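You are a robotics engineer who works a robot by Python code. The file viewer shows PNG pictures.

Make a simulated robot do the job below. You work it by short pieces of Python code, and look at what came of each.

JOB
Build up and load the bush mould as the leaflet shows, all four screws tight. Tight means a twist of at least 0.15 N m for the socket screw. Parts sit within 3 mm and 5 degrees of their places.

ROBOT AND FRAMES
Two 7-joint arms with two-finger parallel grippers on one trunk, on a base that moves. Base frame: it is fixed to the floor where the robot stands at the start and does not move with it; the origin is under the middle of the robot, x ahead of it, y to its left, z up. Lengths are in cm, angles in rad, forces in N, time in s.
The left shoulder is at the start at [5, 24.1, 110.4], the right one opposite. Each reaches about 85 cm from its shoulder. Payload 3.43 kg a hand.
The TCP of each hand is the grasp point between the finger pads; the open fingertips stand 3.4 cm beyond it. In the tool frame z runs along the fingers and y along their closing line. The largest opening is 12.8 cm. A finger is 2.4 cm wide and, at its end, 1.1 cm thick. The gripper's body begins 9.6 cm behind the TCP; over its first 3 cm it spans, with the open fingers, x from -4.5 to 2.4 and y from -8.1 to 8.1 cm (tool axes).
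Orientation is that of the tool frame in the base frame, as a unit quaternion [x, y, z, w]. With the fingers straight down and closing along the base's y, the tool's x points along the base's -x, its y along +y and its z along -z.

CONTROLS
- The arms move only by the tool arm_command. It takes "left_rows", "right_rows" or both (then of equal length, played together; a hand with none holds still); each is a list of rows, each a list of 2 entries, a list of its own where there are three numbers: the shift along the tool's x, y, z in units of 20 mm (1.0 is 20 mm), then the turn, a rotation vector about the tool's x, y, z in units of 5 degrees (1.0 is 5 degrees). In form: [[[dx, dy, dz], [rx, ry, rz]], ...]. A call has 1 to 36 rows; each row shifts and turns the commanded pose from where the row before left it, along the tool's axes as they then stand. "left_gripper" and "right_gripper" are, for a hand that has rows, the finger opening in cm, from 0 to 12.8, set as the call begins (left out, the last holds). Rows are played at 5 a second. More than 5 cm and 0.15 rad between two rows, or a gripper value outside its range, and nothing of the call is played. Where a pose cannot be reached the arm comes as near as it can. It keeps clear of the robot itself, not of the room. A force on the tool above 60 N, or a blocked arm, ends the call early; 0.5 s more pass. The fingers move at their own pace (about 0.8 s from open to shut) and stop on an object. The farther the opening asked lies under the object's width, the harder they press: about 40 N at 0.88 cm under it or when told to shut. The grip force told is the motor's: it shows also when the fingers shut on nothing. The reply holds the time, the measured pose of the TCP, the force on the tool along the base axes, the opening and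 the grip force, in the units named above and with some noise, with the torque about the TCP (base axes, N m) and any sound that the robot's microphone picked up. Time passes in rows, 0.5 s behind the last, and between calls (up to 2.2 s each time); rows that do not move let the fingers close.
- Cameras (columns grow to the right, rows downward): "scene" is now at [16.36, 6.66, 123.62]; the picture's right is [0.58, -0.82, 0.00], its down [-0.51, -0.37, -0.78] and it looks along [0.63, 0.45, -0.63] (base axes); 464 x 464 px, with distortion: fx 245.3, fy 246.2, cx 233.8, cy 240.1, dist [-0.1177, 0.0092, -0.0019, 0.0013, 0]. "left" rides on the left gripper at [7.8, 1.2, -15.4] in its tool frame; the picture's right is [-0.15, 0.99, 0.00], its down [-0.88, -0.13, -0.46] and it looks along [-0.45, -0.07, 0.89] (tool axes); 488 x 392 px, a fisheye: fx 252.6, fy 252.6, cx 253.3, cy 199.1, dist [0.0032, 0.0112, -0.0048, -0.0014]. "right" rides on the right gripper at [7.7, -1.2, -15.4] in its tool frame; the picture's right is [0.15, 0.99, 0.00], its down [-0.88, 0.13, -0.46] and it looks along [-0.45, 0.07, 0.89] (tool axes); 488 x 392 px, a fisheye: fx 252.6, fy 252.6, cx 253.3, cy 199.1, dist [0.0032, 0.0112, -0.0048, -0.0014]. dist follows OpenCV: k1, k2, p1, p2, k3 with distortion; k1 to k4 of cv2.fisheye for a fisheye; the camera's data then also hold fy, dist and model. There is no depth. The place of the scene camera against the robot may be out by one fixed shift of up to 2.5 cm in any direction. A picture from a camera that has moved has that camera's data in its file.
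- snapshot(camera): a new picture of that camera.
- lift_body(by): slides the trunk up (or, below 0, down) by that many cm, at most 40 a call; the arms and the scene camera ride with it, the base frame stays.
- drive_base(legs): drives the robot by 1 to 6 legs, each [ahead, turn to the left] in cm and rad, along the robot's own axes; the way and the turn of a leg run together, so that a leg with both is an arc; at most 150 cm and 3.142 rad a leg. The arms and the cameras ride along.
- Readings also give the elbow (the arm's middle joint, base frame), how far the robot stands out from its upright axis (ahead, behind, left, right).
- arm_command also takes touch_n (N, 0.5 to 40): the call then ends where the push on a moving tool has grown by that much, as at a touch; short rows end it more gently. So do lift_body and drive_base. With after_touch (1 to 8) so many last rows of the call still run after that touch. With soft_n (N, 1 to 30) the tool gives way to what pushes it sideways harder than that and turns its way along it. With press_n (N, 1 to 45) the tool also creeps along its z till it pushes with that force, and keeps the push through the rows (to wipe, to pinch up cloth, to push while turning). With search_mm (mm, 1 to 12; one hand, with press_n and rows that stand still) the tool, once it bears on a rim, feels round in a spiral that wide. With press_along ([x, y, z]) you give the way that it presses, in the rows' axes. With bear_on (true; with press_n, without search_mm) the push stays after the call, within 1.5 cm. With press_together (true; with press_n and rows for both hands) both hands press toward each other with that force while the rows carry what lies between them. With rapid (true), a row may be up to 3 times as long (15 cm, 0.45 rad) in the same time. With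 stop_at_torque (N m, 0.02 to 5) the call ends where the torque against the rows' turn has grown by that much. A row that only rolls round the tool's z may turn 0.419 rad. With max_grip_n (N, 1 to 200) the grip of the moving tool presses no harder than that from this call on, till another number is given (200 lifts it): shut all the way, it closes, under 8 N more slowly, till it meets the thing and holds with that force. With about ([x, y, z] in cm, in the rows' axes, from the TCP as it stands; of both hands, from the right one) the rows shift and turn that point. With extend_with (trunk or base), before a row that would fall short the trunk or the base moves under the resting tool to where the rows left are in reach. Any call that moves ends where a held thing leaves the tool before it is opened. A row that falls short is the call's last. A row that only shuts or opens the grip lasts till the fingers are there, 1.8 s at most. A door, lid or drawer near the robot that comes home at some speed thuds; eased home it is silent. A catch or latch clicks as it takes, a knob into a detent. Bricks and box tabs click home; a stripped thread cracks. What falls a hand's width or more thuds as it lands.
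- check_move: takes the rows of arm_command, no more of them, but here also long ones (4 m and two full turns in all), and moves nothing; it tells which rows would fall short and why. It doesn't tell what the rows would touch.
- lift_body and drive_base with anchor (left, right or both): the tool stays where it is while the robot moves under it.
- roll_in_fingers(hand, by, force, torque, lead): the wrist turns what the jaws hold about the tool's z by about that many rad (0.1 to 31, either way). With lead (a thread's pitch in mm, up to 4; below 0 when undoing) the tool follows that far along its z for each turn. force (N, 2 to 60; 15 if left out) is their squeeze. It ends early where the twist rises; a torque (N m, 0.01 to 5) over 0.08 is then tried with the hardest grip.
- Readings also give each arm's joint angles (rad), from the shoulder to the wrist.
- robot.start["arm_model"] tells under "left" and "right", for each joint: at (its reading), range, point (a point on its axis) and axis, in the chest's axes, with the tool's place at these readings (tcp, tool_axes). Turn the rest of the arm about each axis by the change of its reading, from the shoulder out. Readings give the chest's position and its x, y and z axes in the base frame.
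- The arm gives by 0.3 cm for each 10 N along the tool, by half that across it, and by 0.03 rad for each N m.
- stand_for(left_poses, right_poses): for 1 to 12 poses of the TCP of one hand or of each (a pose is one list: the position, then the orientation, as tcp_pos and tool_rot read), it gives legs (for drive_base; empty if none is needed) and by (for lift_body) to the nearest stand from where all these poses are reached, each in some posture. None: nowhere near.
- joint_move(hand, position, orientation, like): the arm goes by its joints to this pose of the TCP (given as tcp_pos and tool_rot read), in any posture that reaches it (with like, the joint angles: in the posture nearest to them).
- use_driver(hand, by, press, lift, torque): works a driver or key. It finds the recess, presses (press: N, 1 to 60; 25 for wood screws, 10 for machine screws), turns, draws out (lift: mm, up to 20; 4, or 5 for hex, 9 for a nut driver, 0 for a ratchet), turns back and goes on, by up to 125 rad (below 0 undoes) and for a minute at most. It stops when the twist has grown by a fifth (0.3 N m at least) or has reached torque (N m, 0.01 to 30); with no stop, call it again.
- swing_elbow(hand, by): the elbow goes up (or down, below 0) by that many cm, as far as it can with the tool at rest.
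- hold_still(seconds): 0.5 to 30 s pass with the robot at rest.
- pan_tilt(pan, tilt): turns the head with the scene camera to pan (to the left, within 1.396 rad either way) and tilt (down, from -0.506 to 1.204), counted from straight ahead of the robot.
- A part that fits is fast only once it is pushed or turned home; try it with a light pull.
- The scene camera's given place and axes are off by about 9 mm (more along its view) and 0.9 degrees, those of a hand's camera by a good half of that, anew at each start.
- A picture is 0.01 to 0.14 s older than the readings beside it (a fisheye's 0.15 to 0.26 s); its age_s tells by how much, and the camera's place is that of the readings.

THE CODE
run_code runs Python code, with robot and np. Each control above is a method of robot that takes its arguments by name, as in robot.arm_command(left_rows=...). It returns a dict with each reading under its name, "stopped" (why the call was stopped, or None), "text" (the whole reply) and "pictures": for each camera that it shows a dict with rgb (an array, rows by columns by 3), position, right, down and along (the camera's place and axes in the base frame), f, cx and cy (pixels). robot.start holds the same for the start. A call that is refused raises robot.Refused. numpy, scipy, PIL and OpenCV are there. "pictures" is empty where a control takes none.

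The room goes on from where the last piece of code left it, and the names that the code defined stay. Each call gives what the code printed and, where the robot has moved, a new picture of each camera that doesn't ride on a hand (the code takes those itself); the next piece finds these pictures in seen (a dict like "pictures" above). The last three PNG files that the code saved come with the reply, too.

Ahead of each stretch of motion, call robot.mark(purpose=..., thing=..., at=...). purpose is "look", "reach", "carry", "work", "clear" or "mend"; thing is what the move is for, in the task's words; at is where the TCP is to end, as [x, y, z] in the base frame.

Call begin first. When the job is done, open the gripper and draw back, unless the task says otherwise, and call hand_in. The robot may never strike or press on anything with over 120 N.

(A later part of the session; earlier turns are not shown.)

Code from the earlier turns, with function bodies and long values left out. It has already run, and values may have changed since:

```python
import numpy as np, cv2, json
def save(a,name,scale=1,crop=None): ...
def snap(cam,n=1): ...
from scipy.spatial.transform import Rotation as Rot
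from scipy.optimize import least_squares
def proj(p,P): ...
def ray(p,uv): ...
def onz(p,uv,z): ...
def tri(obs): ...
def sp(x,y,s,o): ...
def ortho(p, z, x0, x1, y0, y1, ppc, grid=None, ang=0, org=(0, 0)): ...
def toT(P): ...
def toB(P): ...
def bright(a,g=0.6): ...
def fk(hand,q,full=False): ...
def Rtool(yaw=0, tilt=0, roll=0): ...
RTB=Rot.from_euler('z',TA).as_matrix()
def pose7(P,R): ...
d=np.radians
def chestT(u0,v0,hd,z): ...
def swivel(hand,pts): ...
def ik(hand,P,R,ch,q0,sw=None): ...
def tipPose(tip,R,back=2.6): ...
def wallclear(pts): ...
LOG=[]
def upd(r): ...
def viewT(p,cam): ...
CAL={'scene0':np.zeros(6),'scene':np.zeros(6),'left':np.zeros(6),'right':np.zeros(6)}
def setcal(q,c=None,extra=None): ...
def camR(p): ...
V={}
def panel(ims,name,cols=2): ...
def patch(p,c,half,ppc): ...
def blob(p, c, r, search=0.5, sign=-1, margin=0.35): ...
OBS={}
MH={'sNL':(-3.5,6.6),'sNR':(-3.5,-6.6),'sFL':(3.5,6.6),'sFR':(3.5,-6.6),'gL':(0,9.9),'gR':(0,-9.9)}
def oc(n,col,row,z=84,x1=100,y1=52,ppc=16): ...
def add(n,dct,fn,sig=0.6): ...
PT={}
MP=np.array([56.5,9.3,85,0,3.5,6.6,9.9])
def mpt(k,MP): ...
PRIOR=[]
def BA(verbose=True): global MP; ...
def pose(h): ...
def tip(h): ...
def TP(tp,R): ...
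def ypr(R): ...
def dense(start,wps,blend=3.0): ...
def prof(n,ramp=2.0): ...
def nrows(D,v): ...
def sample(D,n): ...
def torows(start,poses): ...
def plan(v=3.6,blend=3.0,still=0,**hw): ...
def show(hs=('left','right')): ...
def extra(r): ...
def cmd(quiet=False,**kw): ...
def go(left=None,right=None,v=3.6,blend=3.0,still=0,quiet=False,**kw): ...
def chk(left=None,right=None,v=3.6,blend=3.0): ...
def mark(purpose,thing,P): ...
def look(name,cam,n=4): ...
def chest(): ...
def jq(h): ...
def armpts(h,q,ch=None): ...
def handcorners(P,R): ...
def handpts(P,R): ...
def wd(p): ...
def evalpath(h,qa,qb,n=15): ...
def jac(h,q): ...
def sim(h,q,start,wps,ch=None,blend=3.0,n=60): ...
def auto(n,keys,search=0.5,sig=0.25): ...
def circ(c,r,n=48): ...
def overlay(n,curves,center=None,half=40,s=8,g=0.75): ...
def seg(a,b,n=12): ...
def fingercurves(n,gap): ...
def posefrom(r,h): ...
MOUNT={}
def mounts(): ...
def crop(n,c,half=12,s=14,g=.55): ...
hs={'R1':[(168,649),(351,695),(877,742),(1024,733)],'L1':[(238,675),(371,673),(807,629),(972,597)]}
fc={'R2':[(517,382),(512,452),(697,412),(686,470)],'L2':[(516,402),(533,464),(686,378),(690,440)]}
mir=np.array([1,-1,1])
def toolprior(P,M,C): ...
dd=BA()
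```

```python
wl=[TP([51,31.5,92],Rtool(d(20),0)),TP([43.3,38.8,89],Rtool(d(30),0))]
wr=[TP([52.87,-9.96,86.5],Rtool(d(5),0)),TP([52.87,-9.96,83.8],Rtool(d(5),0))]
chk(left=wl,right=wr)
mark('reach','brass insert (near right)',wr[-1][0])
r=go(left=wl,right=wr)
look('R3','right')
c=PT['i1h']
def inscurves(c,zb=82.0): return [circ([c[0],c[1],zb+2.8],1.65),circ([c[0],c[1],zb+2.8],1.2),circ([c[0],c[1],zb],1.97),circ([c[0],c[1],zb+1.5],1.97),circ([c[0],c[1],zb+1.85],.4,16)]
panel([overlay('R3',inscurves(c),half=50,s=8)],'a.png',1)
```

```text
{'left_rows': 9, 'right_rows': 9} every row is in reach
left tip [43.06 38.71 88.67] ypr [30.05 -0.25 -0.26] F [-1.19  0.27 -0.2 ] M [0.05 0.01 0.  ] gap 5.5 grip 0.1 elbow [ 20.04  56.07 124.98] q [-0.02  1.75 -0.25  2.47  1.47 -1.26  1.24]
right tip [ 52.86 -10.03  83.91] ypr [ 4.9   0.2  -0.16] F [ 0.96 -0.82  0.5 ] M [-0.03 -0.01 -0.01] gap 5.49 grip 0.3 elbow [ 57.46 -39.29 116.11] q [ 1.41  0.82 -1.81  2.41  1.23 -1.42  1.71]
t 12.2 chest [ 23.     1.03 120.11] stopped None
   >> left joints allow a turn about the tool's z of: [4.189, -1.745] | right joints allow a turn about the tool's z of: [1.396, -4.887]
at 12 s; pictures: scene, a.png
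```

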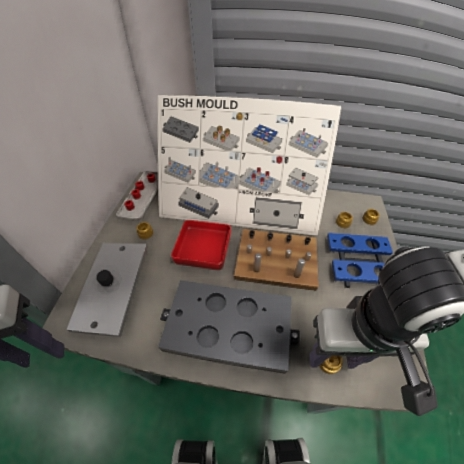

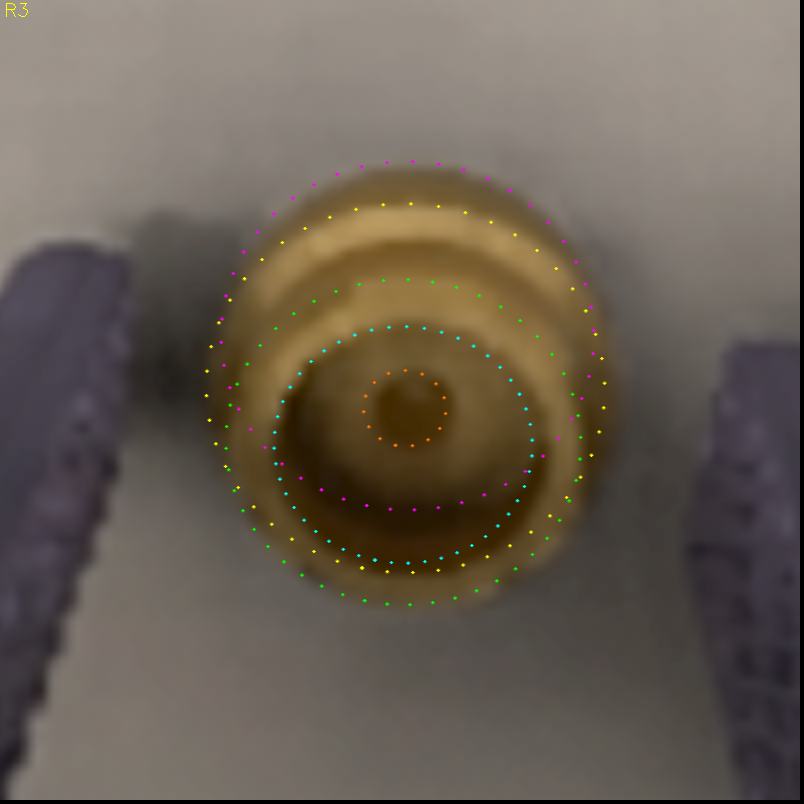

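```python
from scipy.ndimage import map_coordinates, gaussian_filter1d
def edgepts(n,c,r,w=0.3,na=72,sign=0,chan=None,angs=None,minstr=4):
    p=V[n]; src=p['f32']; g=src.mean(2) if chan is None else chan(src)
    a=np.linspace(0,2*np.pi,na,endpoint=False) if angs is None else np.array(angs)
    rr=np.linspace(r-w,r+w,41); out=[]
    for t in a:
        P=np.array(c,float)+rr[:,None]*[np.cos(t),np.sin(t),0]
        uv=proj(p,P)
        if (uv<2).any() or (uv[:,0]>g.shape[1]-3).any() or (uv[:,1]>g.shape[0]-3).any(): continue
        x0,y0=np.maximum(uv.min(0).astype(int)-6,0); x1,y1=uv.max(0).astype(int)+7
        v=map_coordinates(g[y0:y1,x0:x1],[uv[:,1]-y0,uv[:,0]-x0],order=3,mode='nearest')
        dp=np.linalg.norm(uv[1]-uv[0]); gr=gaussian_filter1d(v,max(0.5/dp,.5),order=1,mode='nearest')/dp
        s=abs(gr) if sign==0 else gr*sign
        i=np.argmax(s)
        if i<3 or i>37 or s[i]<minstr: continue
        o=0.5*(s[i-1]-s[i+1])/(s[i-1]-2*s[i]+s[i+1]-1e-9); x=rr[i]+o*(rr[1]-rr[0])
        out.append([c[0]+x*np.cos(t),c[1]+x*np.sin(t),s[i]])
    return np.array(out)
def fitcirc(n,c,r,fixr=False,**kw):
    c=np.array(c,float)
    for it in range(2):
        e=edgepts(n,c,r,**kw)
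        if len(e)<6: return None
        f=lambda t:np.r_[np.hypot(e[:,0]-t[0],e[:,1]-t[1])-t[2],(t[2]-r)*(30 if fixr else .01)]
        s=least_squares(f,[c[0],c[1],r],loss='cauchy',f_scale=.03); c[:2]=s.x[:2]
    return np.round(s.x,3),len(e),round(float(np.median(abs(s.fun))),3)
def mp(a,b,z=0):
    c,s=np.cos(MP[3]),np.sin(MP[3]); return np.array([MP[0]+c*a-s*b,MP[1]+s*a+c*b,MP[2]+z])
for n in ('S1','S2','R1','R2','L2'):
    for a,b in ((-1,-1),(-1,1),(1,-1),(1,1)):
        c=mp(a*3.4,b*3.1); f=fitcirc(n,c,2.0,sign=1)
        if f: print(n,a,b,'off',f[0][:2]-c[:2],'r',f[0][2],f[1:])
def campose(h):
    q=viewT(robot.snapshot(camera=h)['pictures'][h],h); t,Rm=MOUNT[h]
    R=q['R0']@Rm.T; return q['P0']-R@t,R
for h in ('left','right'):
    P,R=campose(h); print(h,P+3.4*R[:,2],ypr(R))
```

```text
S1 -1 -1 off [-0.04  0.01] r 2.038 (72, 0.023)
S1 -1 1 off [-0.02 -0.01] r 2.021 (72, 0.015)
S1 1 -1 off [-0.01  0.  ] r 2.012 (72, 0.016)
S1 1 1 off [-0.01 -0.  ] r 2.014 (72, 0.017)
S2 -1 -1 off [-0.05  0.04] r 2.063 (69, 0.019)
S2 -1 1 off [-0.02  0.01] r 2.032 (72, 0.016)
S2 1 -1 off [-0.02  0.03] r 2.021 (72, 0.02)
S2 1 1 off [-0.01  0.02] r 2.008 (72, 0.022)
R1 -1 -1 off [0.07 0.07] r 2.109 (53, 0.013)
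R1 -1 1 off [0.06 0.05] r 2.075 (72, 0.027)
R1 1 -1 off [0.05 0.02] r 2.045 (72, 0.015)
R1 1 1 off [ 0.05 -0.  ] r 2.034 (72, 0.016)
R2 -1 -1 off [-0.03 -0.04] r 2.011 (70, 0.011)
R2 -1 1 off [-0.01 -0.  ] r 2.012 (72, 0.015)
R2 1 -1 off [-0.03 -0.05] r 1.999 (56, 0.014)
R2 1 1 off [ 0.02 -0.  ] r 2.016 (72, 0.013)
L2 -1 -1 off [-0.02  0.06] r 2.011 (31, 0.013)
L2 -1 1 off [-0.    0.04] r 2.002 (56, 0.013)
L2 1 -1 off [-0.02  0.06] r 1.974 (72, 0.011)
L2 1 1 off [-0.03  0.03] r 1.992 (59, 0.015)
left [43.05 38.6  88.69] [30.13 -0.17 -0.22]
right [52.85 -9.87 83.84] [ 5.07  0.23 -0.16]
at 12 s; pictures: none, as the robot has not moved
```

```python
Z=[[0,0,0],[0,0,0]]
def grip(h,g,n=1,**kw): return cmd(**{h+'_rows':[Z]*n,h+'_gripper':g},**kw)
r=grip('right',0,max_grip_n=25)
print(list(r['pictures'].keys()))
import time
for i in range(3):
    for h in ('left','right'):
        P,R=campose(h); P2,R2_=pose(h); print(h,P+3.4*R[:,2],ypr(R),'| read',tip(h),ypr(R2_))
    time.sleep(.5)
look('R4','right')
panel([overlay('R4',inscurves(c:=PT['i1h']),half=50,s=8)],'a.png',1)
```

```text
right tip [ 52.88 -10.02  83.96] ypr [ 5.01  0.31 -0.19] F [ 0.13  0.59 -0.1 ] M [-0.01  0.05 -0.04] gap 3.27 grip 23.4 elbow [ 57.46 -39.29 116.11] q [ 1.41  0.83 -1.81  2.41  1.23 -1.42  1.71]
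t 13.5 chest [ 23.     1.03 120.12] stopped None
   >> right joints allow a turn about the tool's z of: [1.396, -4.887]
[]
left [43.14 38.8  88.78] [30.14 -0.24 -0.13] | read [43.05 38.7  88.72] [30.05 -0.2  -0.16]
right [52.87 -9.87 83.88] [ 5.1   0.24 -0.13] | read [ 52.88 -10.02  83.96] [ 5.01  0.31 -0.19]
left [43.14 38.8  88.78] [30.14 -0.24 -0.13] | read [43.05 38.7  88.72] [30.05 -0.2  -0.16]
right [52.87 -9.87 83.88] [ 5.1   0.24 -0.13] | read [ 52.88 -10.02  83.96] [ 5.01  0.31 -0.19]
left [43.14 38.8  88.78] [30.14 -0.24 -0.13] | read [43.05 38.7  88.72] [30.05 -0.2  -0.16]
right [52.87 -9.87 83.88] [ 5.1   0.24 -0.13] | read [ 52.88 -10.02  83.96] [ 5.01  0.31 -0.19]
at 14 s; pictures: scene, a.png
```

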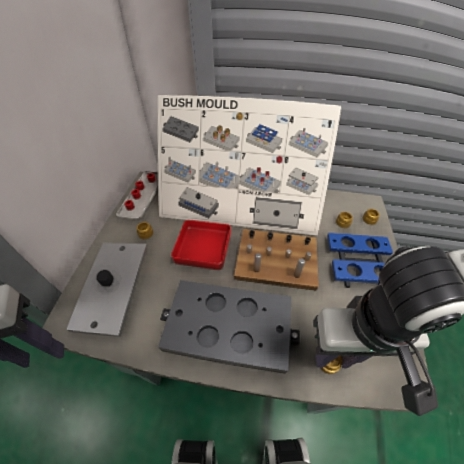

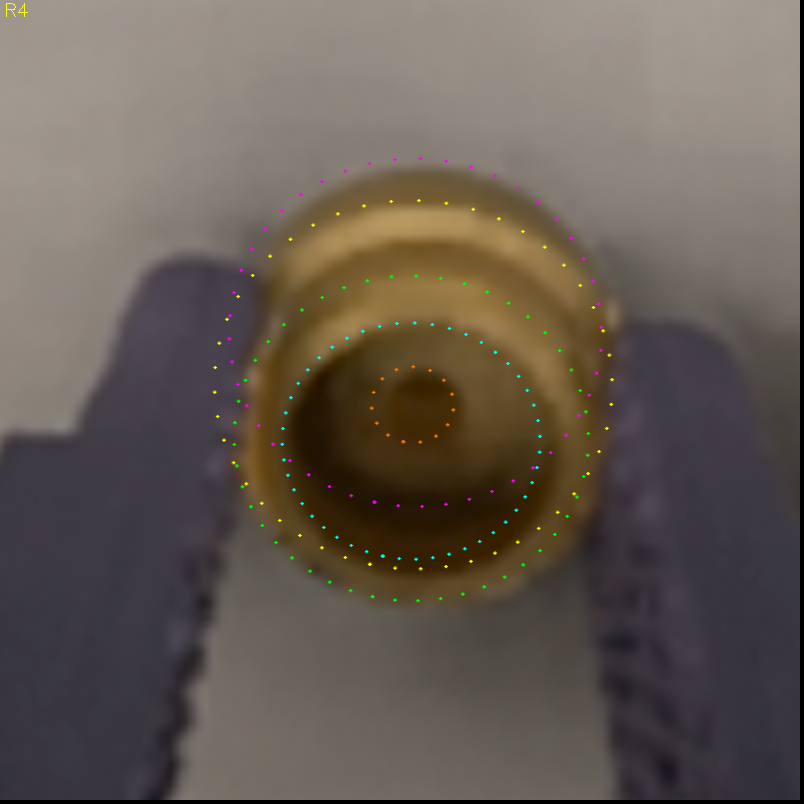

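```python
POCK={'NL':(-3.4,3.1),'NR':(-3.4,-3.1),'FL':(3.4,3.1),'FR':(3.4,-3.1)}
t=mp(*POCK['NL']); R=Rtool(d(35),0)
wr=[TP([52.87,-9.96,88.8],Rtool(d(7),0)),TP([t[0],t[1],88.8],R),TP([t[0],t[1],87.6],R)]
chk(right=wr)
mark('carry','brass insert to the near left pocket',TP([t[0],t[1],85.4],R)[0])
r=go(right=wr,v=3.2,blend=2.2)
look('R5','right')
P,Rr=campose('right'); print(P+3.4*Rr[:,2],ypr(Rr))
save(V['R5']['rgb'],'r0.png',2.4)
```

```text
{'right_rows': 10} every row is in reach
right tip [53.52 12.31 87.42] ypr [35.07 -0.31 -0.09] F [-0.09  0.58 -2.1 ] M [ 0.01 -0.   -0.01] gap 3.25 grip 22.6 elbow [ 62.54 -16.15 117.57] q [ 1.49  0.06 -1.68  1.81  1.47 -1.48  1.33]
t 16.1 chest [ 22.85   0.99 120.27] stopped None
   >> right joints allow a turn about the tool's z of: [1.745, -4.189]
[53.53 12.36 87.57] [35.18 -0.24  0.1 ]
at 16 s; pictures: scene, r0.png
```

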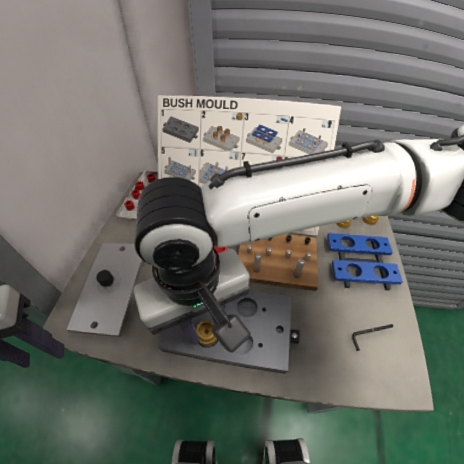

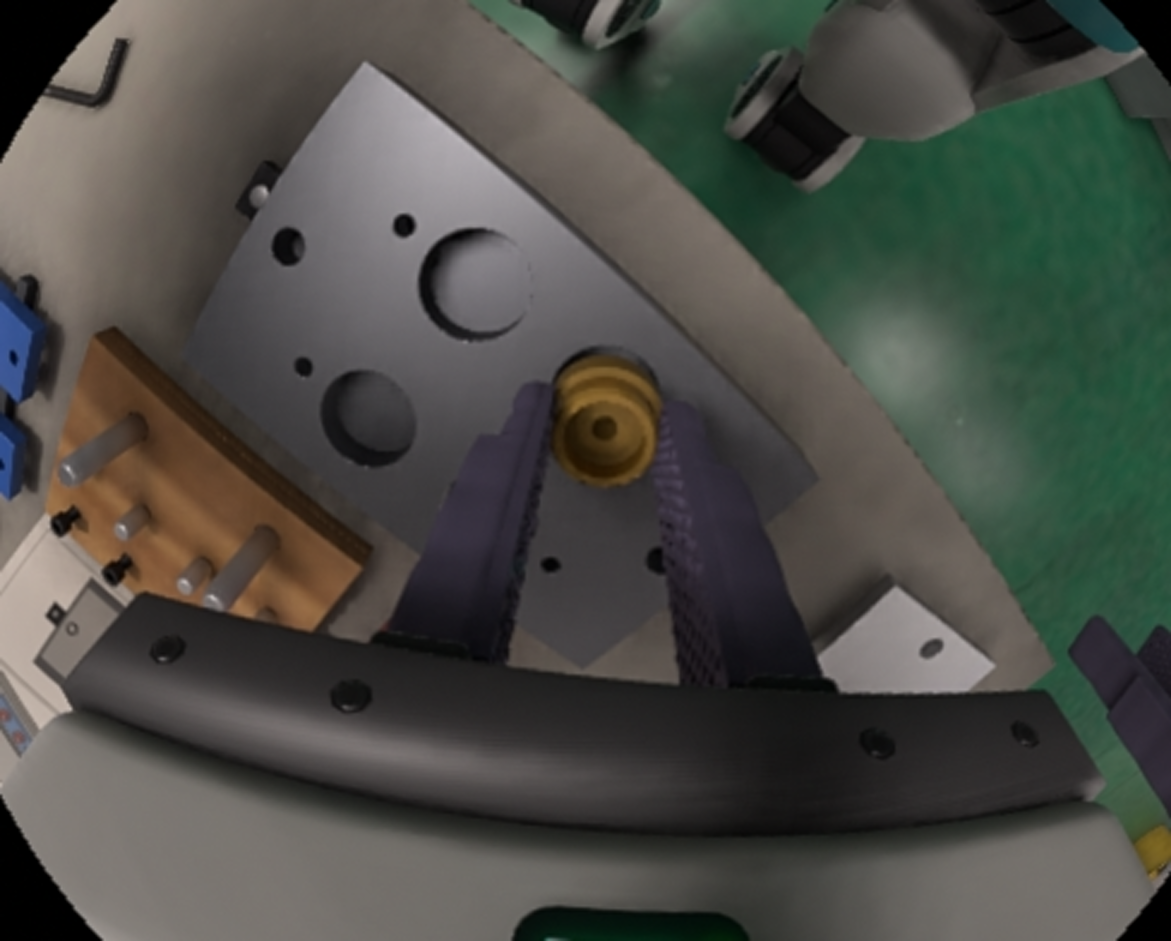

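```python
from scipy.sparse import lil_matrix
for k,(a,b) in POCK.items(): MH['p'+k]=(a,b)
MP=np.r_[MP[:7],3.1]
def mpt(k,MP):
    a,b=np.sign(MH[k][0])*MP[4],np.sign(MH[k][1])*{'s':MP[5],'g':MP[6],'p':MP[7]}[k[0]]
    c,s=np.cos(MP[3]),np.sin(MP[3]); return np.array([MP[0]+c*a-s*b,MP[1]+s*a+c*b,MP[2]])
for k in MH: PT[k]=mpt(k,MP)
SV=np.array([.08,.08,.08,.0012,.0012,.0012])
def BA(verbose=True):
    global MP
    cnt={}
    for n,k in OBS: cnt[k]=cnt.get(k,0)+1
    names=sorted(k for k in cnt if k not in MH and cnt[k]>=2)
    for k in names:
        if k not in PT: PT[k]=tri([(V[n],OBS[n,kk][0]) for (n,kk) in OBS if kk==k])[0]
    cams=list(CAL); vs=sorted({n for n,k in OBS if k in names or k in MH})
    byv={n:[k for (nn,k) in OBS if nn==n and (k in names or k in MH)] for n in vs}
    nm=len(MP); oM=6*len(cams); oV=oM+nm; oP=oV+6*len(vs); ip={k:oP+3*i for i,k in enumerate(names)}
    x=np.concatenate([CAL[c] for c in cams]+[MP]+[V[n].get('extra',np.zeros(6)) for n in vs]+[PT[k] for k in names])
    def unpack(x):
        C={c:x[6*i:6*i+6] for i,c in enumerate(cams)}; M=x[oM:oV]; E={n:x[oV+6*i:oV+6*i+6] for i,n in enumerate(vs)}
        P={k:x[ip[k]:ip[k]+3] for k in names}
        for k in MH: P[k]=mpt(k,M)
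        return C,M,E,P
    def fv(n,c,P):
        q=setcal(V[n],c,np.zeros(6)); return proj(q,P)
    def pri(x):
        C,M,E,P=unpack(x); res=[]
        for c in cams: res+= [C[c][:3]/(1.2 if 'scene' in c else .5),C[c][3:]/(0.01 if 'scene' in c else 0.006)]
        res+=[(C['scene'][:3]-C['scene0'][:3])/.6,(C['scene'][3:]-C['scene0'][3:])/.002]
        for n in vs: res.append(E[n]/(SV*(0.01 if n in('RT','LT') else 1)))
        for pf in PRIOR: res.append(np.atleast_1d(pf(P,M,C)))
        return np.concatenate(res)
    for it in range(8):
        C,M,E,P=unpack(x); Js=[];rs=[];dd={}
        dM={k:np.stack([(mpt(k,M+1e-5*np.eye(nm)[j])-P[k])/1e-5 for j in range(nm)],1) for k in MH}
        for i,n in enumerate(vs):
            ks=byv[n]; X=np.array([P[k] for k in ks]); c=C[V[n]['cam']]+E[n]; u=fv(n,c,X)
            e=u-np.array([OBS[n,k][0] for k in ks]); dd[n]=dict(zip(ks,e)); sg=np.array([OBS[n,k][1] for k in ks])
            w=1/sg/(1+(np.linalg.norm(e,axis=1)/sg/2.5)**2)**.5
            J=np.zeros((len(ks),2,len(x))); ic=6*cams.index(V[n]['cam'])
            for j in range(6):
                g=(fv(n,c+1e-5*np.eye(6)[j],X)-u)/1e-5; J[:,:,ic+j]=g; J[:,:,oV+6*i+j]=g
            G=np.stack([(fv(n,c,X+1e-5*np.eye(3)[j])-u)/1e-5 for j in range(3)],2)
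            for a,k in enumerate(ks):
                if k in MH: J[a,:,oM:oV]=G[a]@dM[k]
                else: J[a,:,ip[k]:ip[k]+3]=G[a]
            Js.append((J*w[:,None,None]).reshape(-1,len(x))); rs.append((e*w[:,None]).ravel())
        r0=pri(x)
        if it==0: Jp=np.stack([(pri(x+1e-5*np.eye(len(x))[j])-r0)/1e-5 for j in range(len(x))],1)
        J=np.concatenate(Js+[Jp]); r=np.concatenate(rs+[r0]); H=J.T@J+1e-4*np.eye(len(x))
        x=x-np.linalg.solve(H,J.T@r)
    C,M,E,P=unpack(x); MP=M.copy()
    for c in cams: CAL[c]=C[c].copy()
    for n in vs: V[n]['extra']=E[n].copy()
    PT.update({k:v.copy() for k,v in P.items()})
    for n in V: setcal(V[n])
    sd=np.sqrt(np.diag(np.linalg.inv(H))); BA.sd={k:sd[ip[k]:ip[k]+3] for k in names}
    if verbose:
        for i,c in enumerate(cams): print(c,CAL[c][:3],np.degrees(CAL[c][3:]),'sd',sd[6*i:6*i+3],np.degrees(sd[6*i+3:6*i+6]))
        print('mould',np.round(MP,3).tolist(),'sd',sd[oM:oV])
        for n in (vs if verbose is True else verbose):
            e=np.array(list(dd[n].values())); print(n,len(e),'rms %.2f'%np.sqrt((e**2).mean()),'extra',E[n][:3],np.degrees(E[n][3:]),{k:np.round(v,1).tolist() for k,v in dd[n].items() if np.linalg.norm(v)>3*OBS[n,k][1]})
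    return dd
def autop(n,keys,sig=0.2):
    for k in keys:
        c=PT['p'+k]; f=fitcirc(n,c,2.01,sign=1,fixr=True)
        if f and f[1]>40 and f[2]<.035: OBS[n,'p'+k]=(proj(V[n],[f[0][0],f[0][1],c[2]])[0],sig); print(n,k,'off',f[0][:2]-c[:2],f[1:])
        else: print(n,k,'no',f)
autop('S1',POCK); autop('R2',['NL','NR','FL']); autop('L2',['NL','FL','FR']); autop('R5',['NR','FR'])
auto('R5',['sNR','sFR','sFL','gR','lidN','aL','bL'])
add('R5',dict(g2=(69,472),g1=(214,602),c4=(125,529),c3=(187,584),wFR=(96,336),wFL=(361,565),lidc2=(896,586),lidc1=(995,665),tFL=(1055,662)),lambda c,r:sp(c,r,2.4,(0,0)),0.7)
OBS['R3','i1h']=(blob(V['R3'],PT['i1h'],.4)[0],.4)
dd=BA()
def toolv(n):
    # tool pose of a hand view, after the fit
    q=V[n]; T=V['RT' if q['cam']=='right' else 'LT']; setcal(T)
    R=camR(q)@camR(T).T; return q['position']-R@T['position'],R
for n in ('R2','R3','R5','L2'):
    P,R=toolv(n); P2,R2_=V[n]['tool']; print(n,P+3.4*R[:,2],ypr(R),'read',P2+3.4*R2_[:,2],ypr(R2_))
```

```text
S1 NL off [-0.03 -0.01] (72, 0.018)
S1 NR off [-0.04  0.01] (72, 0.025)
S1 FL off [-0.01 -0.  ] (72, 0.017)
S1 FR off [-0.01  0.  ] (72, 0.015)
R2 NL off [-0.02 -0.  ] (72, 0.015)
R2 NR off [-0.03 -0.04] (70, 0.012)
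R2 FL off [ 0.02 -0.  ] (72, 0.015)
L2 NL off [-0.    0.05] (56, 0.015)
L2 FL off [-0.04  0.04] (58, 0.02)
L2 FR off [-0.02  0.06] (72, 0.011)
R5 NR off [-0.07 -0.12] (60, 0.012)
R5 FR off [-0.09 -0.13] (72, 0.01)
R5 sNR off [-0.07 -0.12] r 0.41 con -128 rms 4.3 
R5 sFR off [-0.09 -0.13] r 0.39 con -64 rms 3.1 
R5 sFL off [-0.04 -0.12] r 0.38 con -59 rms 2.5 
R5 gR off [-0.09 -0.1 ] r 0.71 con -82 rms 6.9 
R5 lidN off [-0.07 -0.02] r 0.75 con -93 rms 4.7 
R5 aL off [-0.23  0.02] r 0.38 con -81 rms 3.0 
R5 bL off [ 0.03 -0.06] r 0.50 con -108 rms 13.6 REJECTED
scene0 [-0.59 -0.07  1.83] [ 0.32 -0.34  0.7 ] sd [0.14 0.19 0.17] [0.15 0.13 0.1 ]
scene [-0.7  -0.27  1.92] [ 0.33 -0.32  0.7 ] sd [0.1  0.15 0.15] [0.14 0.11 0.08]
left [-0.02  0.54 -0.69] [-0.    0.02  0.17] sd [0.03 0.09 0.15] [0.11 0.09 0.07]
right [0.09 0.09 0.82] [-0.02  0.01 -0.04] sd [0.03 0.09 0.14] [0.1  0.09 0.07]
mould [56.863, 9.309, 85.199, -0.0, 3.391, 6.387, 9.571, 3.101] sd [0.09 0.04 0.16 0.   0.01 0.01 0.02 0.01]
L0 4 rms 0.40 extra [-0.   -0.    0.02] [-0.01 -0.   -0.04] {}
L1 8 rms 0.28 extra [-0.01 -0.04  0.02] [ 0.02 -0.01  0.07] {'gR': [-0.3, -0.7]}
L2 16 rms 0.26 extra [-0.02 -0.04 -0.01] [ 0.04 -0.02 -0.  ] {}
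LT 6 rms 0.53 extra [ 0.  0. -0.] [-0.  0. -0.] {'fm': [1.7, 0.1]}
R0 22 rms 0.47 extra [-0.04  0.08 -0.04] [-0.07 -0.01  0.07] {}
R1 35 rms 0.24 extra [ 0.02 -0.01  0.  ] [ 0.02  0.05 -0.08] {}
R2 12 rms 0.14 extra [ 0.04  0.03 -0.  ] [ 0.   -0.01 -0.01] {}
R3 1 rms 0.08 extra [-0.06 -0.   -0.  ] [ 0.   -0.01 -0.  ] {}
R5 17 rms 8.24 extra [ 0.07  0.05 -0.01] [-0.01 -0.02  0.01] {'c4': [-24.4, -21.8], 'c3': [-26.9, -22.6]}
RT 6 rms 0.30 extra [-0. -0.  0.] [0. 0. 0.] {}
S0 44 rms 0.24 extra [-0.    0.    0.01] [ 0.   -0.01  0.01] {}
S1 49 rms 0.20 extra [-0.01  0.01 -0.  ] [-0.01 -0.01 -0.  ] {}
S2 13 rms 0.12 extra [ 0.01 -0.01  0.01] [0.01 0.01 0.01] {}
R2 [52.95 -9.69 89.5 ] [ 4.97 -0.2   0.16] read [52.95 -9.72 89.53] [ 5.01 -0.2   0.17]
R3 [52.86 -9.94 83.84] [ 5.06  0.23 -0.17] read [ 52.86 -10.03  83.91] [ 4.9   0.2  -0.16]
R5 [53.52 12.44 87.6 ] [35.16 -0.23  0.09] read [53.52 12.31 87.42] [35.07 -0.31 -0.09]
L2 [66.19 29.1  91.16] [ 9.67 28.04  0.24] read [66.2  29.09 91.12] [ 9.71 27.99  0.23]
at 16 s; pictures: none, as the robot has not moved
```

```python
OBS['R5','c2']=OBS['R5','c3']; OBS['R5','c3']=OBS.pop(('R5','c4'))
dd=BA(['R5']); print(PT['tFL'],PT['tFR'],PT['i1h'])
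ZT=82.15
def fitinsert(n,c,zb,show_=False):
    # c: rough axis (u,v); returns the axis from several rims
    q=V[n]; c=np.array(c,float)[:2]; dirc=q['position'][:2]-c; a0=np.arctan2(dirc[1],dirc[0]); out={}
    yel=lambda s:(s[...,0]+s[...,1])/2-s[...,2]
    out['hole']=blob(q,[c[0],c[1],zb+1.8],.4)[1]['xy']
    f=fitcirc(n,[c[0],c[1],zb+2.8],1.25,sign=1,angs=a0+np.linspace(np.pi*.5,np.pi*1.5,40),w=.25); out['inner far']=f
    f=fitcirc(n,[c[0],c[1],zb+2.8],1.65,sign=-1,chan=yel,angs=a0+np.linspace(np.pi*.62,np.pi*1.38,40),w=.25,fixr=True); out['outer far']=f
    f=fitcirc(n,[c[0],c[1],zb],1.96,sign=-1,chan=yel,angs=a0+np.linspace(-np.pi*.35,np.pi*.35,40),w=.25,fixr=True); out['foot near']=f
    return out
P,R=toolv('R5'); tp=P+3.4*R[:,2]; zb=tp[2]-(83.88-ZT); print(tp,zb,PT['pNL'])
o=fitinsert('R5',tp,zb); print(o)
print(fitinsert('R2',PT['i1h'],ZT),PT['i1h'])
def inscurves(c,zb=ZT): return [circ([c[0],c[1],zb+2.8],1.65),circ([c[0],c[1],zb+2.8],1.25),circ([c[0],c[1],zb],1.97),circ([c[0],c[1],zb+1.5],1.97),circ([c[0],c[1],zb+1.8],.4,16)]
panel([overlay('R5',inscurves(o['hole'],zb)+[circ(PT['pNL'],2.01)],half=40,s=10)],'a.png',1)
```

```text
scene0 [-0.59 -0.09  1.83] [ 0.31 -0.33  0.7 ] sd [0.14 0.19 0.17] [0.15 0.13 0.1 ]
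scene [-0.7  -0.28  1.92] [ 0.32 -0.32  0.7 ] sd [0.1  0.15 0.15] [0.14 0.11 0.08]
left [-0.02  0.54 -0.69] [0.01 0.02 0.17] sd [0.03 0.09 0.15] [0.11 0.09 0.07]
right [0.1  0.09 0.82] [-0.02  0.   -0.04] sd [0.03 0.09 0.14] [0.1  0.09 0.07]
mould [56.865, 9.307, 85.193, -0.0, 3.391, 6.388, 9.573, 3.101] sd [0.09 0.04 0.16 0.   0.01 0.01 0.02 0.01]
R5 17 rms 0.40 extra [ 0.07  0.05 -0.01] [-0.01 -0.02  0.01] {}
[46.04 48.11 82.24] [ 45.94 -29.48  82.11] [52.85 -9.97 84.05]
[53.52 12.44 87.6 ] 85.86960582060277 [53.47 12.41 85.19]
{'hole': array([53.56, 12.47]), 'inner far': (array([53.58, 12.49,  1.28]), 40, 0.007), 'outer far': (array([53.53, 12.45,  1.65]), 40, 0.008), 'foot near': (array([53.6 , 12.44,  1.96]), 40, 0.012)}
{'hole': array([52.88, -9.96]), 'inner far': (array([52.88, -9.96,  1.26]), 40, 0.008), 'outer far': (array([52.82, -9.96,  1.65]), 40, 0.011), 'foot near': (array([53.06, -9.97,  1.96]), 40, 0.018)} [52.85 -9.97 84.05]
at 16 s; pictures: a.png
```

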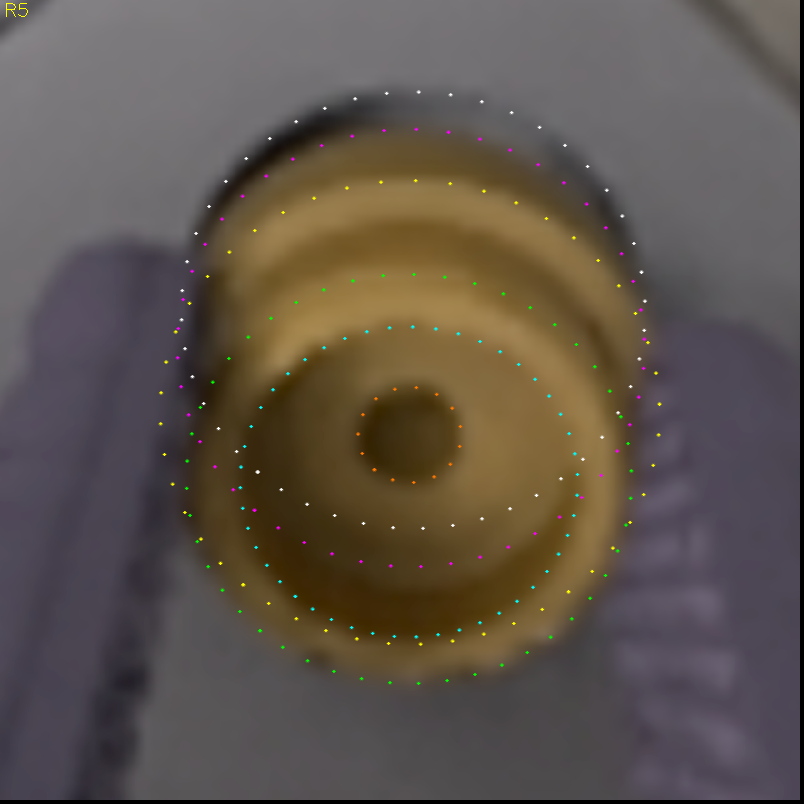

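```python
def relrows(h,steps,R=None):
    R=pose(h)[1] if R is None else R
    return [[[float(x) for x in R.T@np.array(s,float)/2],[0,0,0]] for s in steps]
def rel(h,steps,**kw): return cmd(**{h+'_rows':relrows(h,steps)},**kw)
z0=tip('right')[2]
r=rel('right',[[-.08,-.06,-.25]]+[[0,0,-.35]]*5+[[0,0,-.2]]*2,touch_n=6)
print('sunk',z0-tip('right')[2])
```

```text
right tip [53.48 12.43 85.2 ] ypr [34.92  0.05 -0.16] F [ 2.33 -1.16  3.5 ] M [ 0.01 -0.13 -0.02] gap 3.25 grip 23.0 elbow [ 62.39 -16.31 116.5 ] q [ 1.46  0.05 -1.73  1.8   1.42 -1.44  1.33]
t 18.0 chest [ 22.83   1.08 120.35] stopped None
   >> right joints allow a turn about the tool's z of: [1.92, -4.189]
sunk 2.2200408363055857
at 18 s; pictures: scene
```

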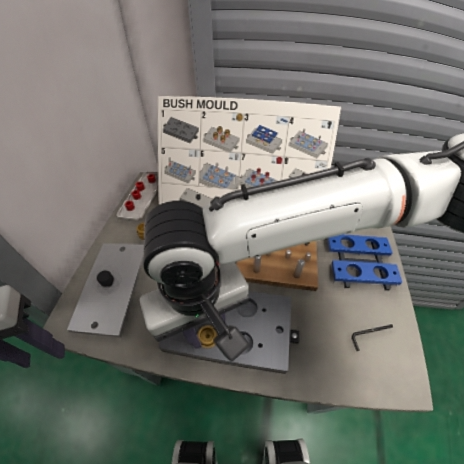

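```python
mark('clear','brass insert',pose('right')[0])
r=grip('right',5.0)
look('R6','right')
auto('R6',['sNR','sFR','sFL','gR']); autop('R6',['NR','FR']); dd=BA(['R6'])
print(fitinsert('R6',PT['pNL'],83.7),PT['pNL'])
def onx(p,uv,x):
    dd_=ray(p,uv); t=(x-p['position'][0])/dd_[:,0]; return p['position']+dd_*t[:,None]
for c in ((143,592),(63,690),(1047,690),(1103,785),(1097,803),(1165,900),(75,712),(2,795)):
    print(c,onx(V['RT'],sp(*c,2.4,(0,0)),2.4))
for k in ('lfBL','lfBR','lfTL','lfTR','i2','i3','i4','b1','b2','b3','b4'): print(k,PT[k],BA.sd[k])
# hand outline from the scene pictures
def handwire(P,R):
    c=[]
    for z in (-9.6,-12.6,-16.5):
        c.append(np.concatenate([seg([2.4,-7.5,z],[2.4,7.5,z]),seg([-4.5,-7.5,z],[-4.5,7.5,z]),seg([2.4,7.5,z],[-4.5,7.5,z],6),seg([2.4,-7.5,z],[-4.5,-7.5,z],6)]))
    for z in (-19,-23.6): c.append(circ([0,0,z],4.5))
    return [P+x@R.T for x in c]
panel([overlay('S3',handwire(*V['L2']['tool']),half=100,s=4),overlay('S3',handwire(*V['R2']['tool']),half=100,s=4),overlay('S0',handwire(*V['L0']['tool']),half=100,s=4),overlay('S2',handwire(*posefrom(LOG[2],'right')),half=100,s=4)],'a.png')
```

```text
right tip [53.46 12.44 85.22] ypr [34.92  0.05 -0.16] F [ 0.21  0.78 -0.5 ] M [0.   0.01 0.04] gap 4.97 grip 0.0 elbow [ 62.22 -16.01 116.41] q [ 1.46  0.05 -1.73  1.8   1.42 -1.44  1.33]
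t 19.0 chest [ 22.81   1.09 120.34] stopped None
   >> right joints allow a turn about the tool's z of: [1.92, -4.189]
R6 sNR off [-0.12 -0.07] r 0.41 con -123 rms 3.6 
R6 sFR off [-0.13 -0.06] r 0.39 con -61 rms 3.0 
R6 sFL off [-0.13 -0.09] r 0.38 con -57 rms 2.3 
R6 gR off [-0.12 -0.07] r 0.71 con -79 rms 4.6 
R6 NR off [-0.13 -0.07] (65, 0.018)
R6 FR off [-0.14 -0.07] (72, 0.009)
scene0 [-0.58 -0.1   1.82] [ 0.29 -0.34  0.69] sd [0.14 0.19 0.16] [0.14 0.13 0.1 ]
scene [-0.69 -0.29  1.91] [ 0.3  -0.32  0.7 ] sd [0.1  0.14 0.15] [0.14 0.11 0.08]
left [-0.01  0.56 -0.7 ] [0.04 0.01 0.17] sd [0.03 0.09 0.14] [0.11 0.09 0.07]
right [0.09 0.11 0.81] [-0.01  0.   -0.04] sd [0.03 0.09 0.14] [0.1  0.08 0.07]
mould [56.852, 9.296, 85.208, 0.0, 3.391, 6.388, 9.575, 3.101] sd [0.08 0.04 0.16 0.   0.01 0.01 0.02 0.01]
R6 6 rms 0.05 extra [-0.02  0.1   0.03] [-0.03 -0.01 -0.  ] {}
{'hole': array([53.41, 12.39]), 'inner far': (array([53.4 , 12.38,  1.28]), 40, 0.007), 'outer far': (array([53.35, 12.35,  1.65]), 40, 0.004), 'foot near': (array([53.72, 12.64,  1.96]), 40, 0.017)} [53.46 12.4  85.21]
(143, 592) [[  2.4   -6.26 -10.04]]
(63, 690) [[  2.4   -6.23 -11.9 ]]
(1047, 690) [[  2.4    6.3  -10.06]]
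(1103, 785) [[  2.4   6.2 -11.9]]
(1097, 803) [[  2.4    5.89 -12.15]]
(1165, 900) [[  2.4    6.18 -13.79]]
(75, 712) [[  2.4   -5.86 -12.11]]
(2, 795) [[  2.4   -6.05 -13.41]]
lfBL [83.14 33.44 82.42] [0.29 0.15 0.28]
lfBR [82.86 -8.65 82.8 ] [0.92 0.27 0.74]
lfTL [ 98.25  33.3  108.45] [2.94 1.38 0.6 ]
lfTR [ 97.92  -8.64 108.55] [1.85 0.39 0.4 ]
i2 [ 88.62 -15.68  85.16] [1.04 0.39 0.71]
i3 [ 91.23 -23.41  84.96] [1.07 0.53 0.7 ]
i4 [76.83 34.8  84.97] [0.31 0.26 0.37]
b1 [85.72 43.49 84.09] [0.45 0.39 0.44]
b2 [90.5  43.55 84.  ] [0.52 0.42 0.46]
b3 [93.96 43.78 84.3 ] [0.6  0.45 0.49]
b4 [99.66 42.51 83.55] [2.04 1.22 1.18]
at 19 s; pictures: scene, a.png
```

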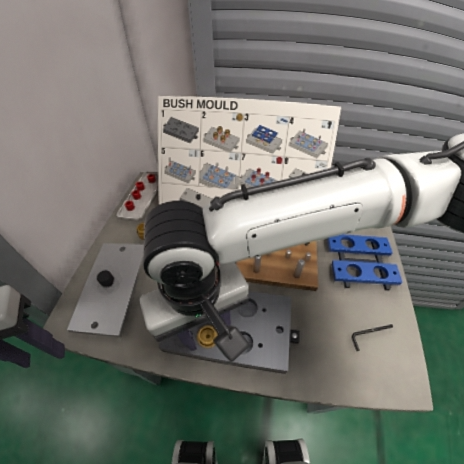

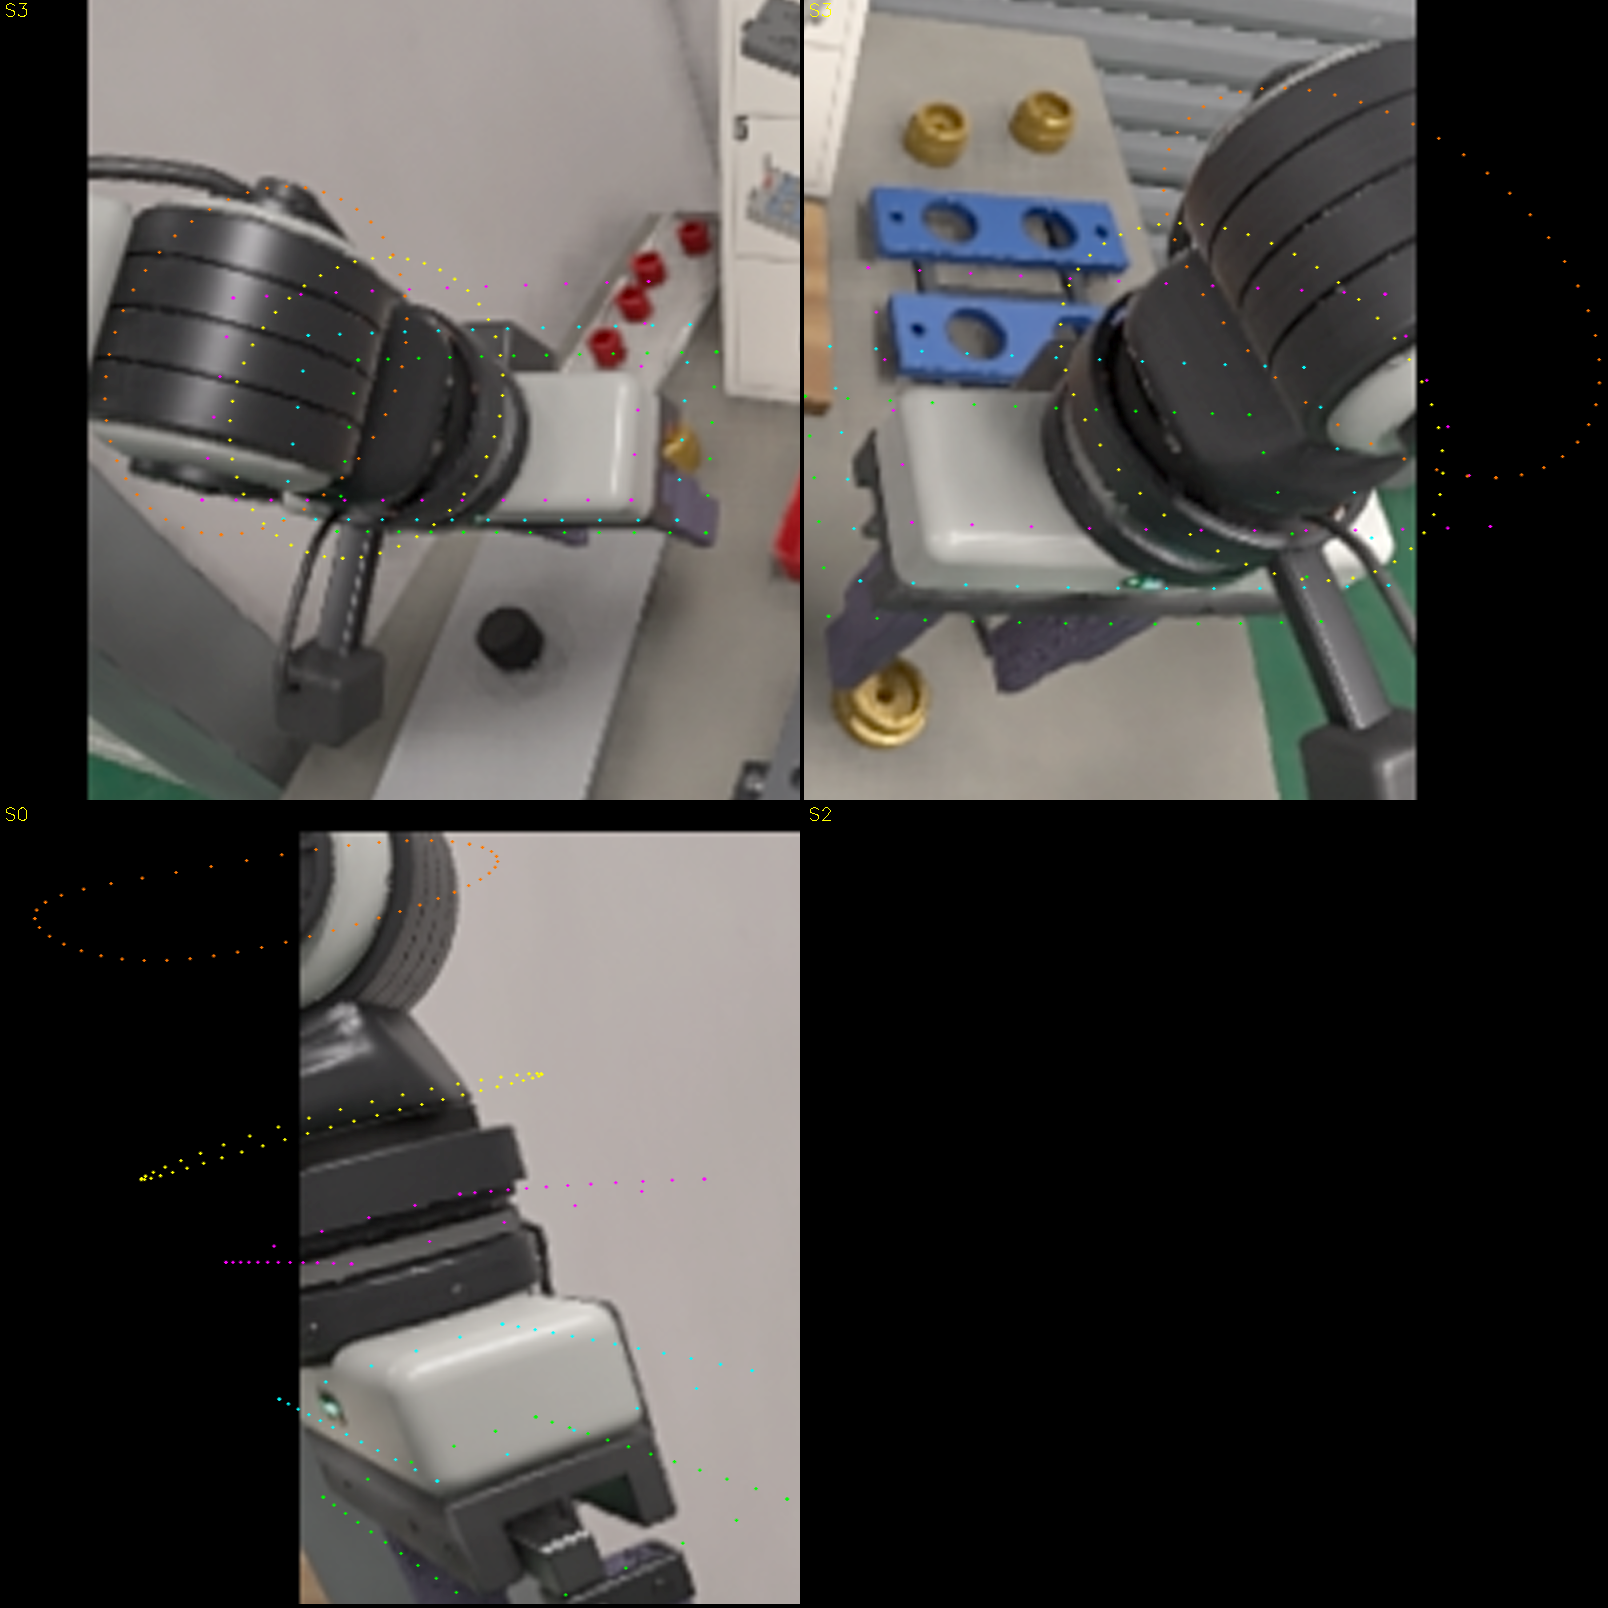

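```python
def handcloud(gap=5.5):
    c=[[x,y,z] for x in (-2.5,2.5) for y in np.linspace(-6.35,6.35,7) for z in (-9.8,-12.5,-15.2)]
    c+=[[-4.6,y,z] for y in (-1.5,1.5) for z in (-10.5,-15)]
    for z in (-16,-19,-23.6,-27): c+=list(circ([0,0,z],4.5,13))
    c+=[[x,y,z] for x in (6.5,10.8) for y in (-3,3) for z in (-14,-19)]
    for z,t in ((3.4,1.1),(1,1.1),(0,1.7),(-4,1.7),(-9,1.8)): c+=[[x,s*y,z] for x in (-1.25,1.25) for s in (1,-1) for y in (gap/2,gap/2+t)]
    return np.array(c,float)
LF0=np.array([83.0,82.2]); LFd=np.array([98.2-83.0,108.6-82.2]); LFl=np.linalg.norm(LFd); LFd/=LFl
def leafdist(p):
    w=p[:,[0,2]]-LF0; s=w@LFd; nrm=w@np.array([LFd[1],-LFd[0]])
    return np.sqrt(np.where(nrm<0,nrm,np.maximum(nrm-1,0))**2+(s-np.clip(s,0,LFl))**2+(p[:,1]-np.clip(p[:,1],-8.8,33.6))**2)
def clear(h,wps,gap=5.5,blend=3.0,start=None,q=None,ch=None):
    start=start or pose(h); hc=handcloud(gap); D=dense(start,wps,blend); lf=99;wl=99
    for P,R in sample(D,40):
        p=P+hc@R.T; lf=min(lf,leafdist(p).min()); wl=min(wl,wd(p).min())
    qs,e=sim(h,jq(h) if q is None else q,start,wps,ch,blend)
    aw=min(wallclear(armpts(h,x,ch)[2]) for x in qs[::3]); pts=armpts(h,qs[-1],ch)[2]
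    print(h,'leaflet %.1f wall %.1f arm axis to wall %.1f ikerr %.2f'%(lf,wl,aw,e),'q',qs[-1],'elbow',pts[3],'low elbow %.1f'%min(armpts(h,x,ch)[2][3,2] for x in qs[::3]))
    return qs[-1]
def handpts(P,R): return P+handcloud()@R.T
qa=jq('left')
for tp,yw,tl,sw in (([47,35,89],30,3,50),([52,32,89],25,10,50),([56,30,89],20,18,40),([60,28,90],15,24,35)):
    T_=TP(tp,Rtool(d(yw),d(tl)))
    q1,e,pts,w=ik('left',*T_,chest(),np.array([0.3,0.9,-0.5,2.2,1.0,-1.5,0.8]),d(sw))
    print('->',tp,q1,round(e,2),round(np.degrees(w)),np.round(evalpath('left',qa,q1),1))
    clear('left',[TP([76.8,34.8,88],Rtool(d(12),d(22)))],start=T_,q=q1)
wr=[TP([53.5,12.4,90],Rtool(d(35),0)),TP([66,-9,94],Rtool(d(25),d(6))),TP([87,-16.2,90],Rtool(d(20),d(14)))]
clear('right',wr); clear('right',wr+[TP([88.7,-15.7,83.9],Rtool(d(20),d(14)))])
```

```text
-> [47, 35, 89] [ 0.23  1.   -0.25  2.46  1.15 -1.99  1.27] 0.04 60 [ 8.2 13.  88.3  0.6  5.7]
left leaflet 6.8 wall 8.1 arm axis to wall 8.2 ikerr 0.00 q [ 0.83  0.57 -0.71  1.64  0.7  -1.64  0.65] elbow [ 41.15  44.81 103.33] low elbow 102.3
-> [52, 32, 89] [ 0.46  0.89 -0.54  2.43  0.99 -1.99  1.28] 0.04 57 [ 8.1 12.9 87.3  1.5 11.7]
left leaflet 6.8 wall 8.8 arm axis to wall 7.9 ikerr 0.00 q [ 0.85  0.6  -0.75  1.64  0.73 -1.62  0.68] elbow [ 41.18  45.38 104.03] low elbow 102.8
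-> [56, 30, 89] [ 0.48  0.77 -0.61  2.42  0.75 -1.99  1.17] 0.09 52 [ 7.7 12.9 86.3  2.6 16.4]
left leaflet 6.8 wall 8.8 arm axis to wall 8.3 ikerr 0.00 q [ 0.83  0.57 -0.71  1.64  0.7  -1.64  0.65] elbow [ 41.15  44.82 103.35] low elbow 100.7
-> [60, 28, 90] [ 0.49  0.63 -0.62  2.38  0.58 -1.99  1.02] 0.1 46 [ 6.9 12.8 85.9  3.6 21.1]
left leaflet 6.8 wall 8.8 arm axis to wall 9.0 ikerr 0.00 q [ 0.79  0.53 -0.64  1.64  0.65 -1.67  0.61] elbow [ 41.13  43.79 102.24] low elbow 98.7
right leaflet 3.4 wall 30.2 arm axis to wall 37.0 ikerr 0.00 q [ 1.52  0.8  -1.62  1.4   1.44 -1.26  0.46] elbow [ 58.33 -38.15 118.98] low elbow 116.6
right leaflet 2.6 wall 30.2 arm axis to wall 37.0 ikerr 0.00 q [ 1.41  0.71 -1.64  1.25  1.41 -1.14  0.41] elbow [ 59.3  -35.96 116.3 ] low elbow 116.6
at 19 s; pictures: none, as the robot has not moved
```

```python
Ri2=Rtool(d(35),d(13))
wr=[TP([53.5,12.4,90.5],Rtool(d(35),0)),TP([68,-12,94],Rtool(d(35),d(7))),TP([88.2,-16.1,88],Ri2)]
clear('right',wr,5.0); clear('right',wr+[TP([88.9,-15.6,84.1],Ri2)],5.0); chk(right=wr)
mark('reach','brass insert (far, beside the leaflet)',TP([88.9,-15.6,84.1],Ri2)[0])
r=go(right=wr,v=4.2)
look('R7','right')
T_=TP([60,28,90.5],Rtool(d(15),d(24)))
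q1,e,pts,w=ik('left',*T_,chest(),np.array([0.3,0.9,-0.5,2.2,1.0,-1.5,0.8]),d(52)); print(q1,e,np.round(evalpath('left',jq('left'),q1),1))
save(V['R7']['rgb'],'r0.png',2.4)
```

```text
right leaflet 3.5 wall 30.2 arm axis to wall 37.0 ikerr 0.00 q [ 1.47  0.75 -1.6   1.26  1.51 -1.23  0.08] elbow [ 58.95 -36.97 117.91] low elbow 116.6
right leaflet 3.1 wall 30.2 arm axis to wall 37.0 ikerr 0.00 q [ 1.41  0.7  -1.62  1.18  1.5  -1.15  0.05] elbow [ 59.47 -35.61 116.17] low elbow 116.6
{'right_rows': 18} every row is in reach
right tip [ 88.14 -16.32  87.54] ypr [35.17 12.7   0.27] F [ 0.08  0.72 -0.7 ] M [-0.03  0.04  0.  ] gap 4.97 grip 0.0 elbow [ 58.91 -37.29 117.75] q [ 1.47  0.75 -1.61  1.26  1.52 -1.22  0.08]
t 22.7 chest [ 22.98   0.96 120.14] stopped None
   >> right joints allow a turn about the tool's z of: [2.793, -2.967]
[ 0.59  0.71 -0.71  2.39  0.68 -1.95  1.12] 8.37160168782059e-06 [ 7.1 12.8 86.2  3.3 20.7]
at 23 s; pictures: scene, r0.png
```

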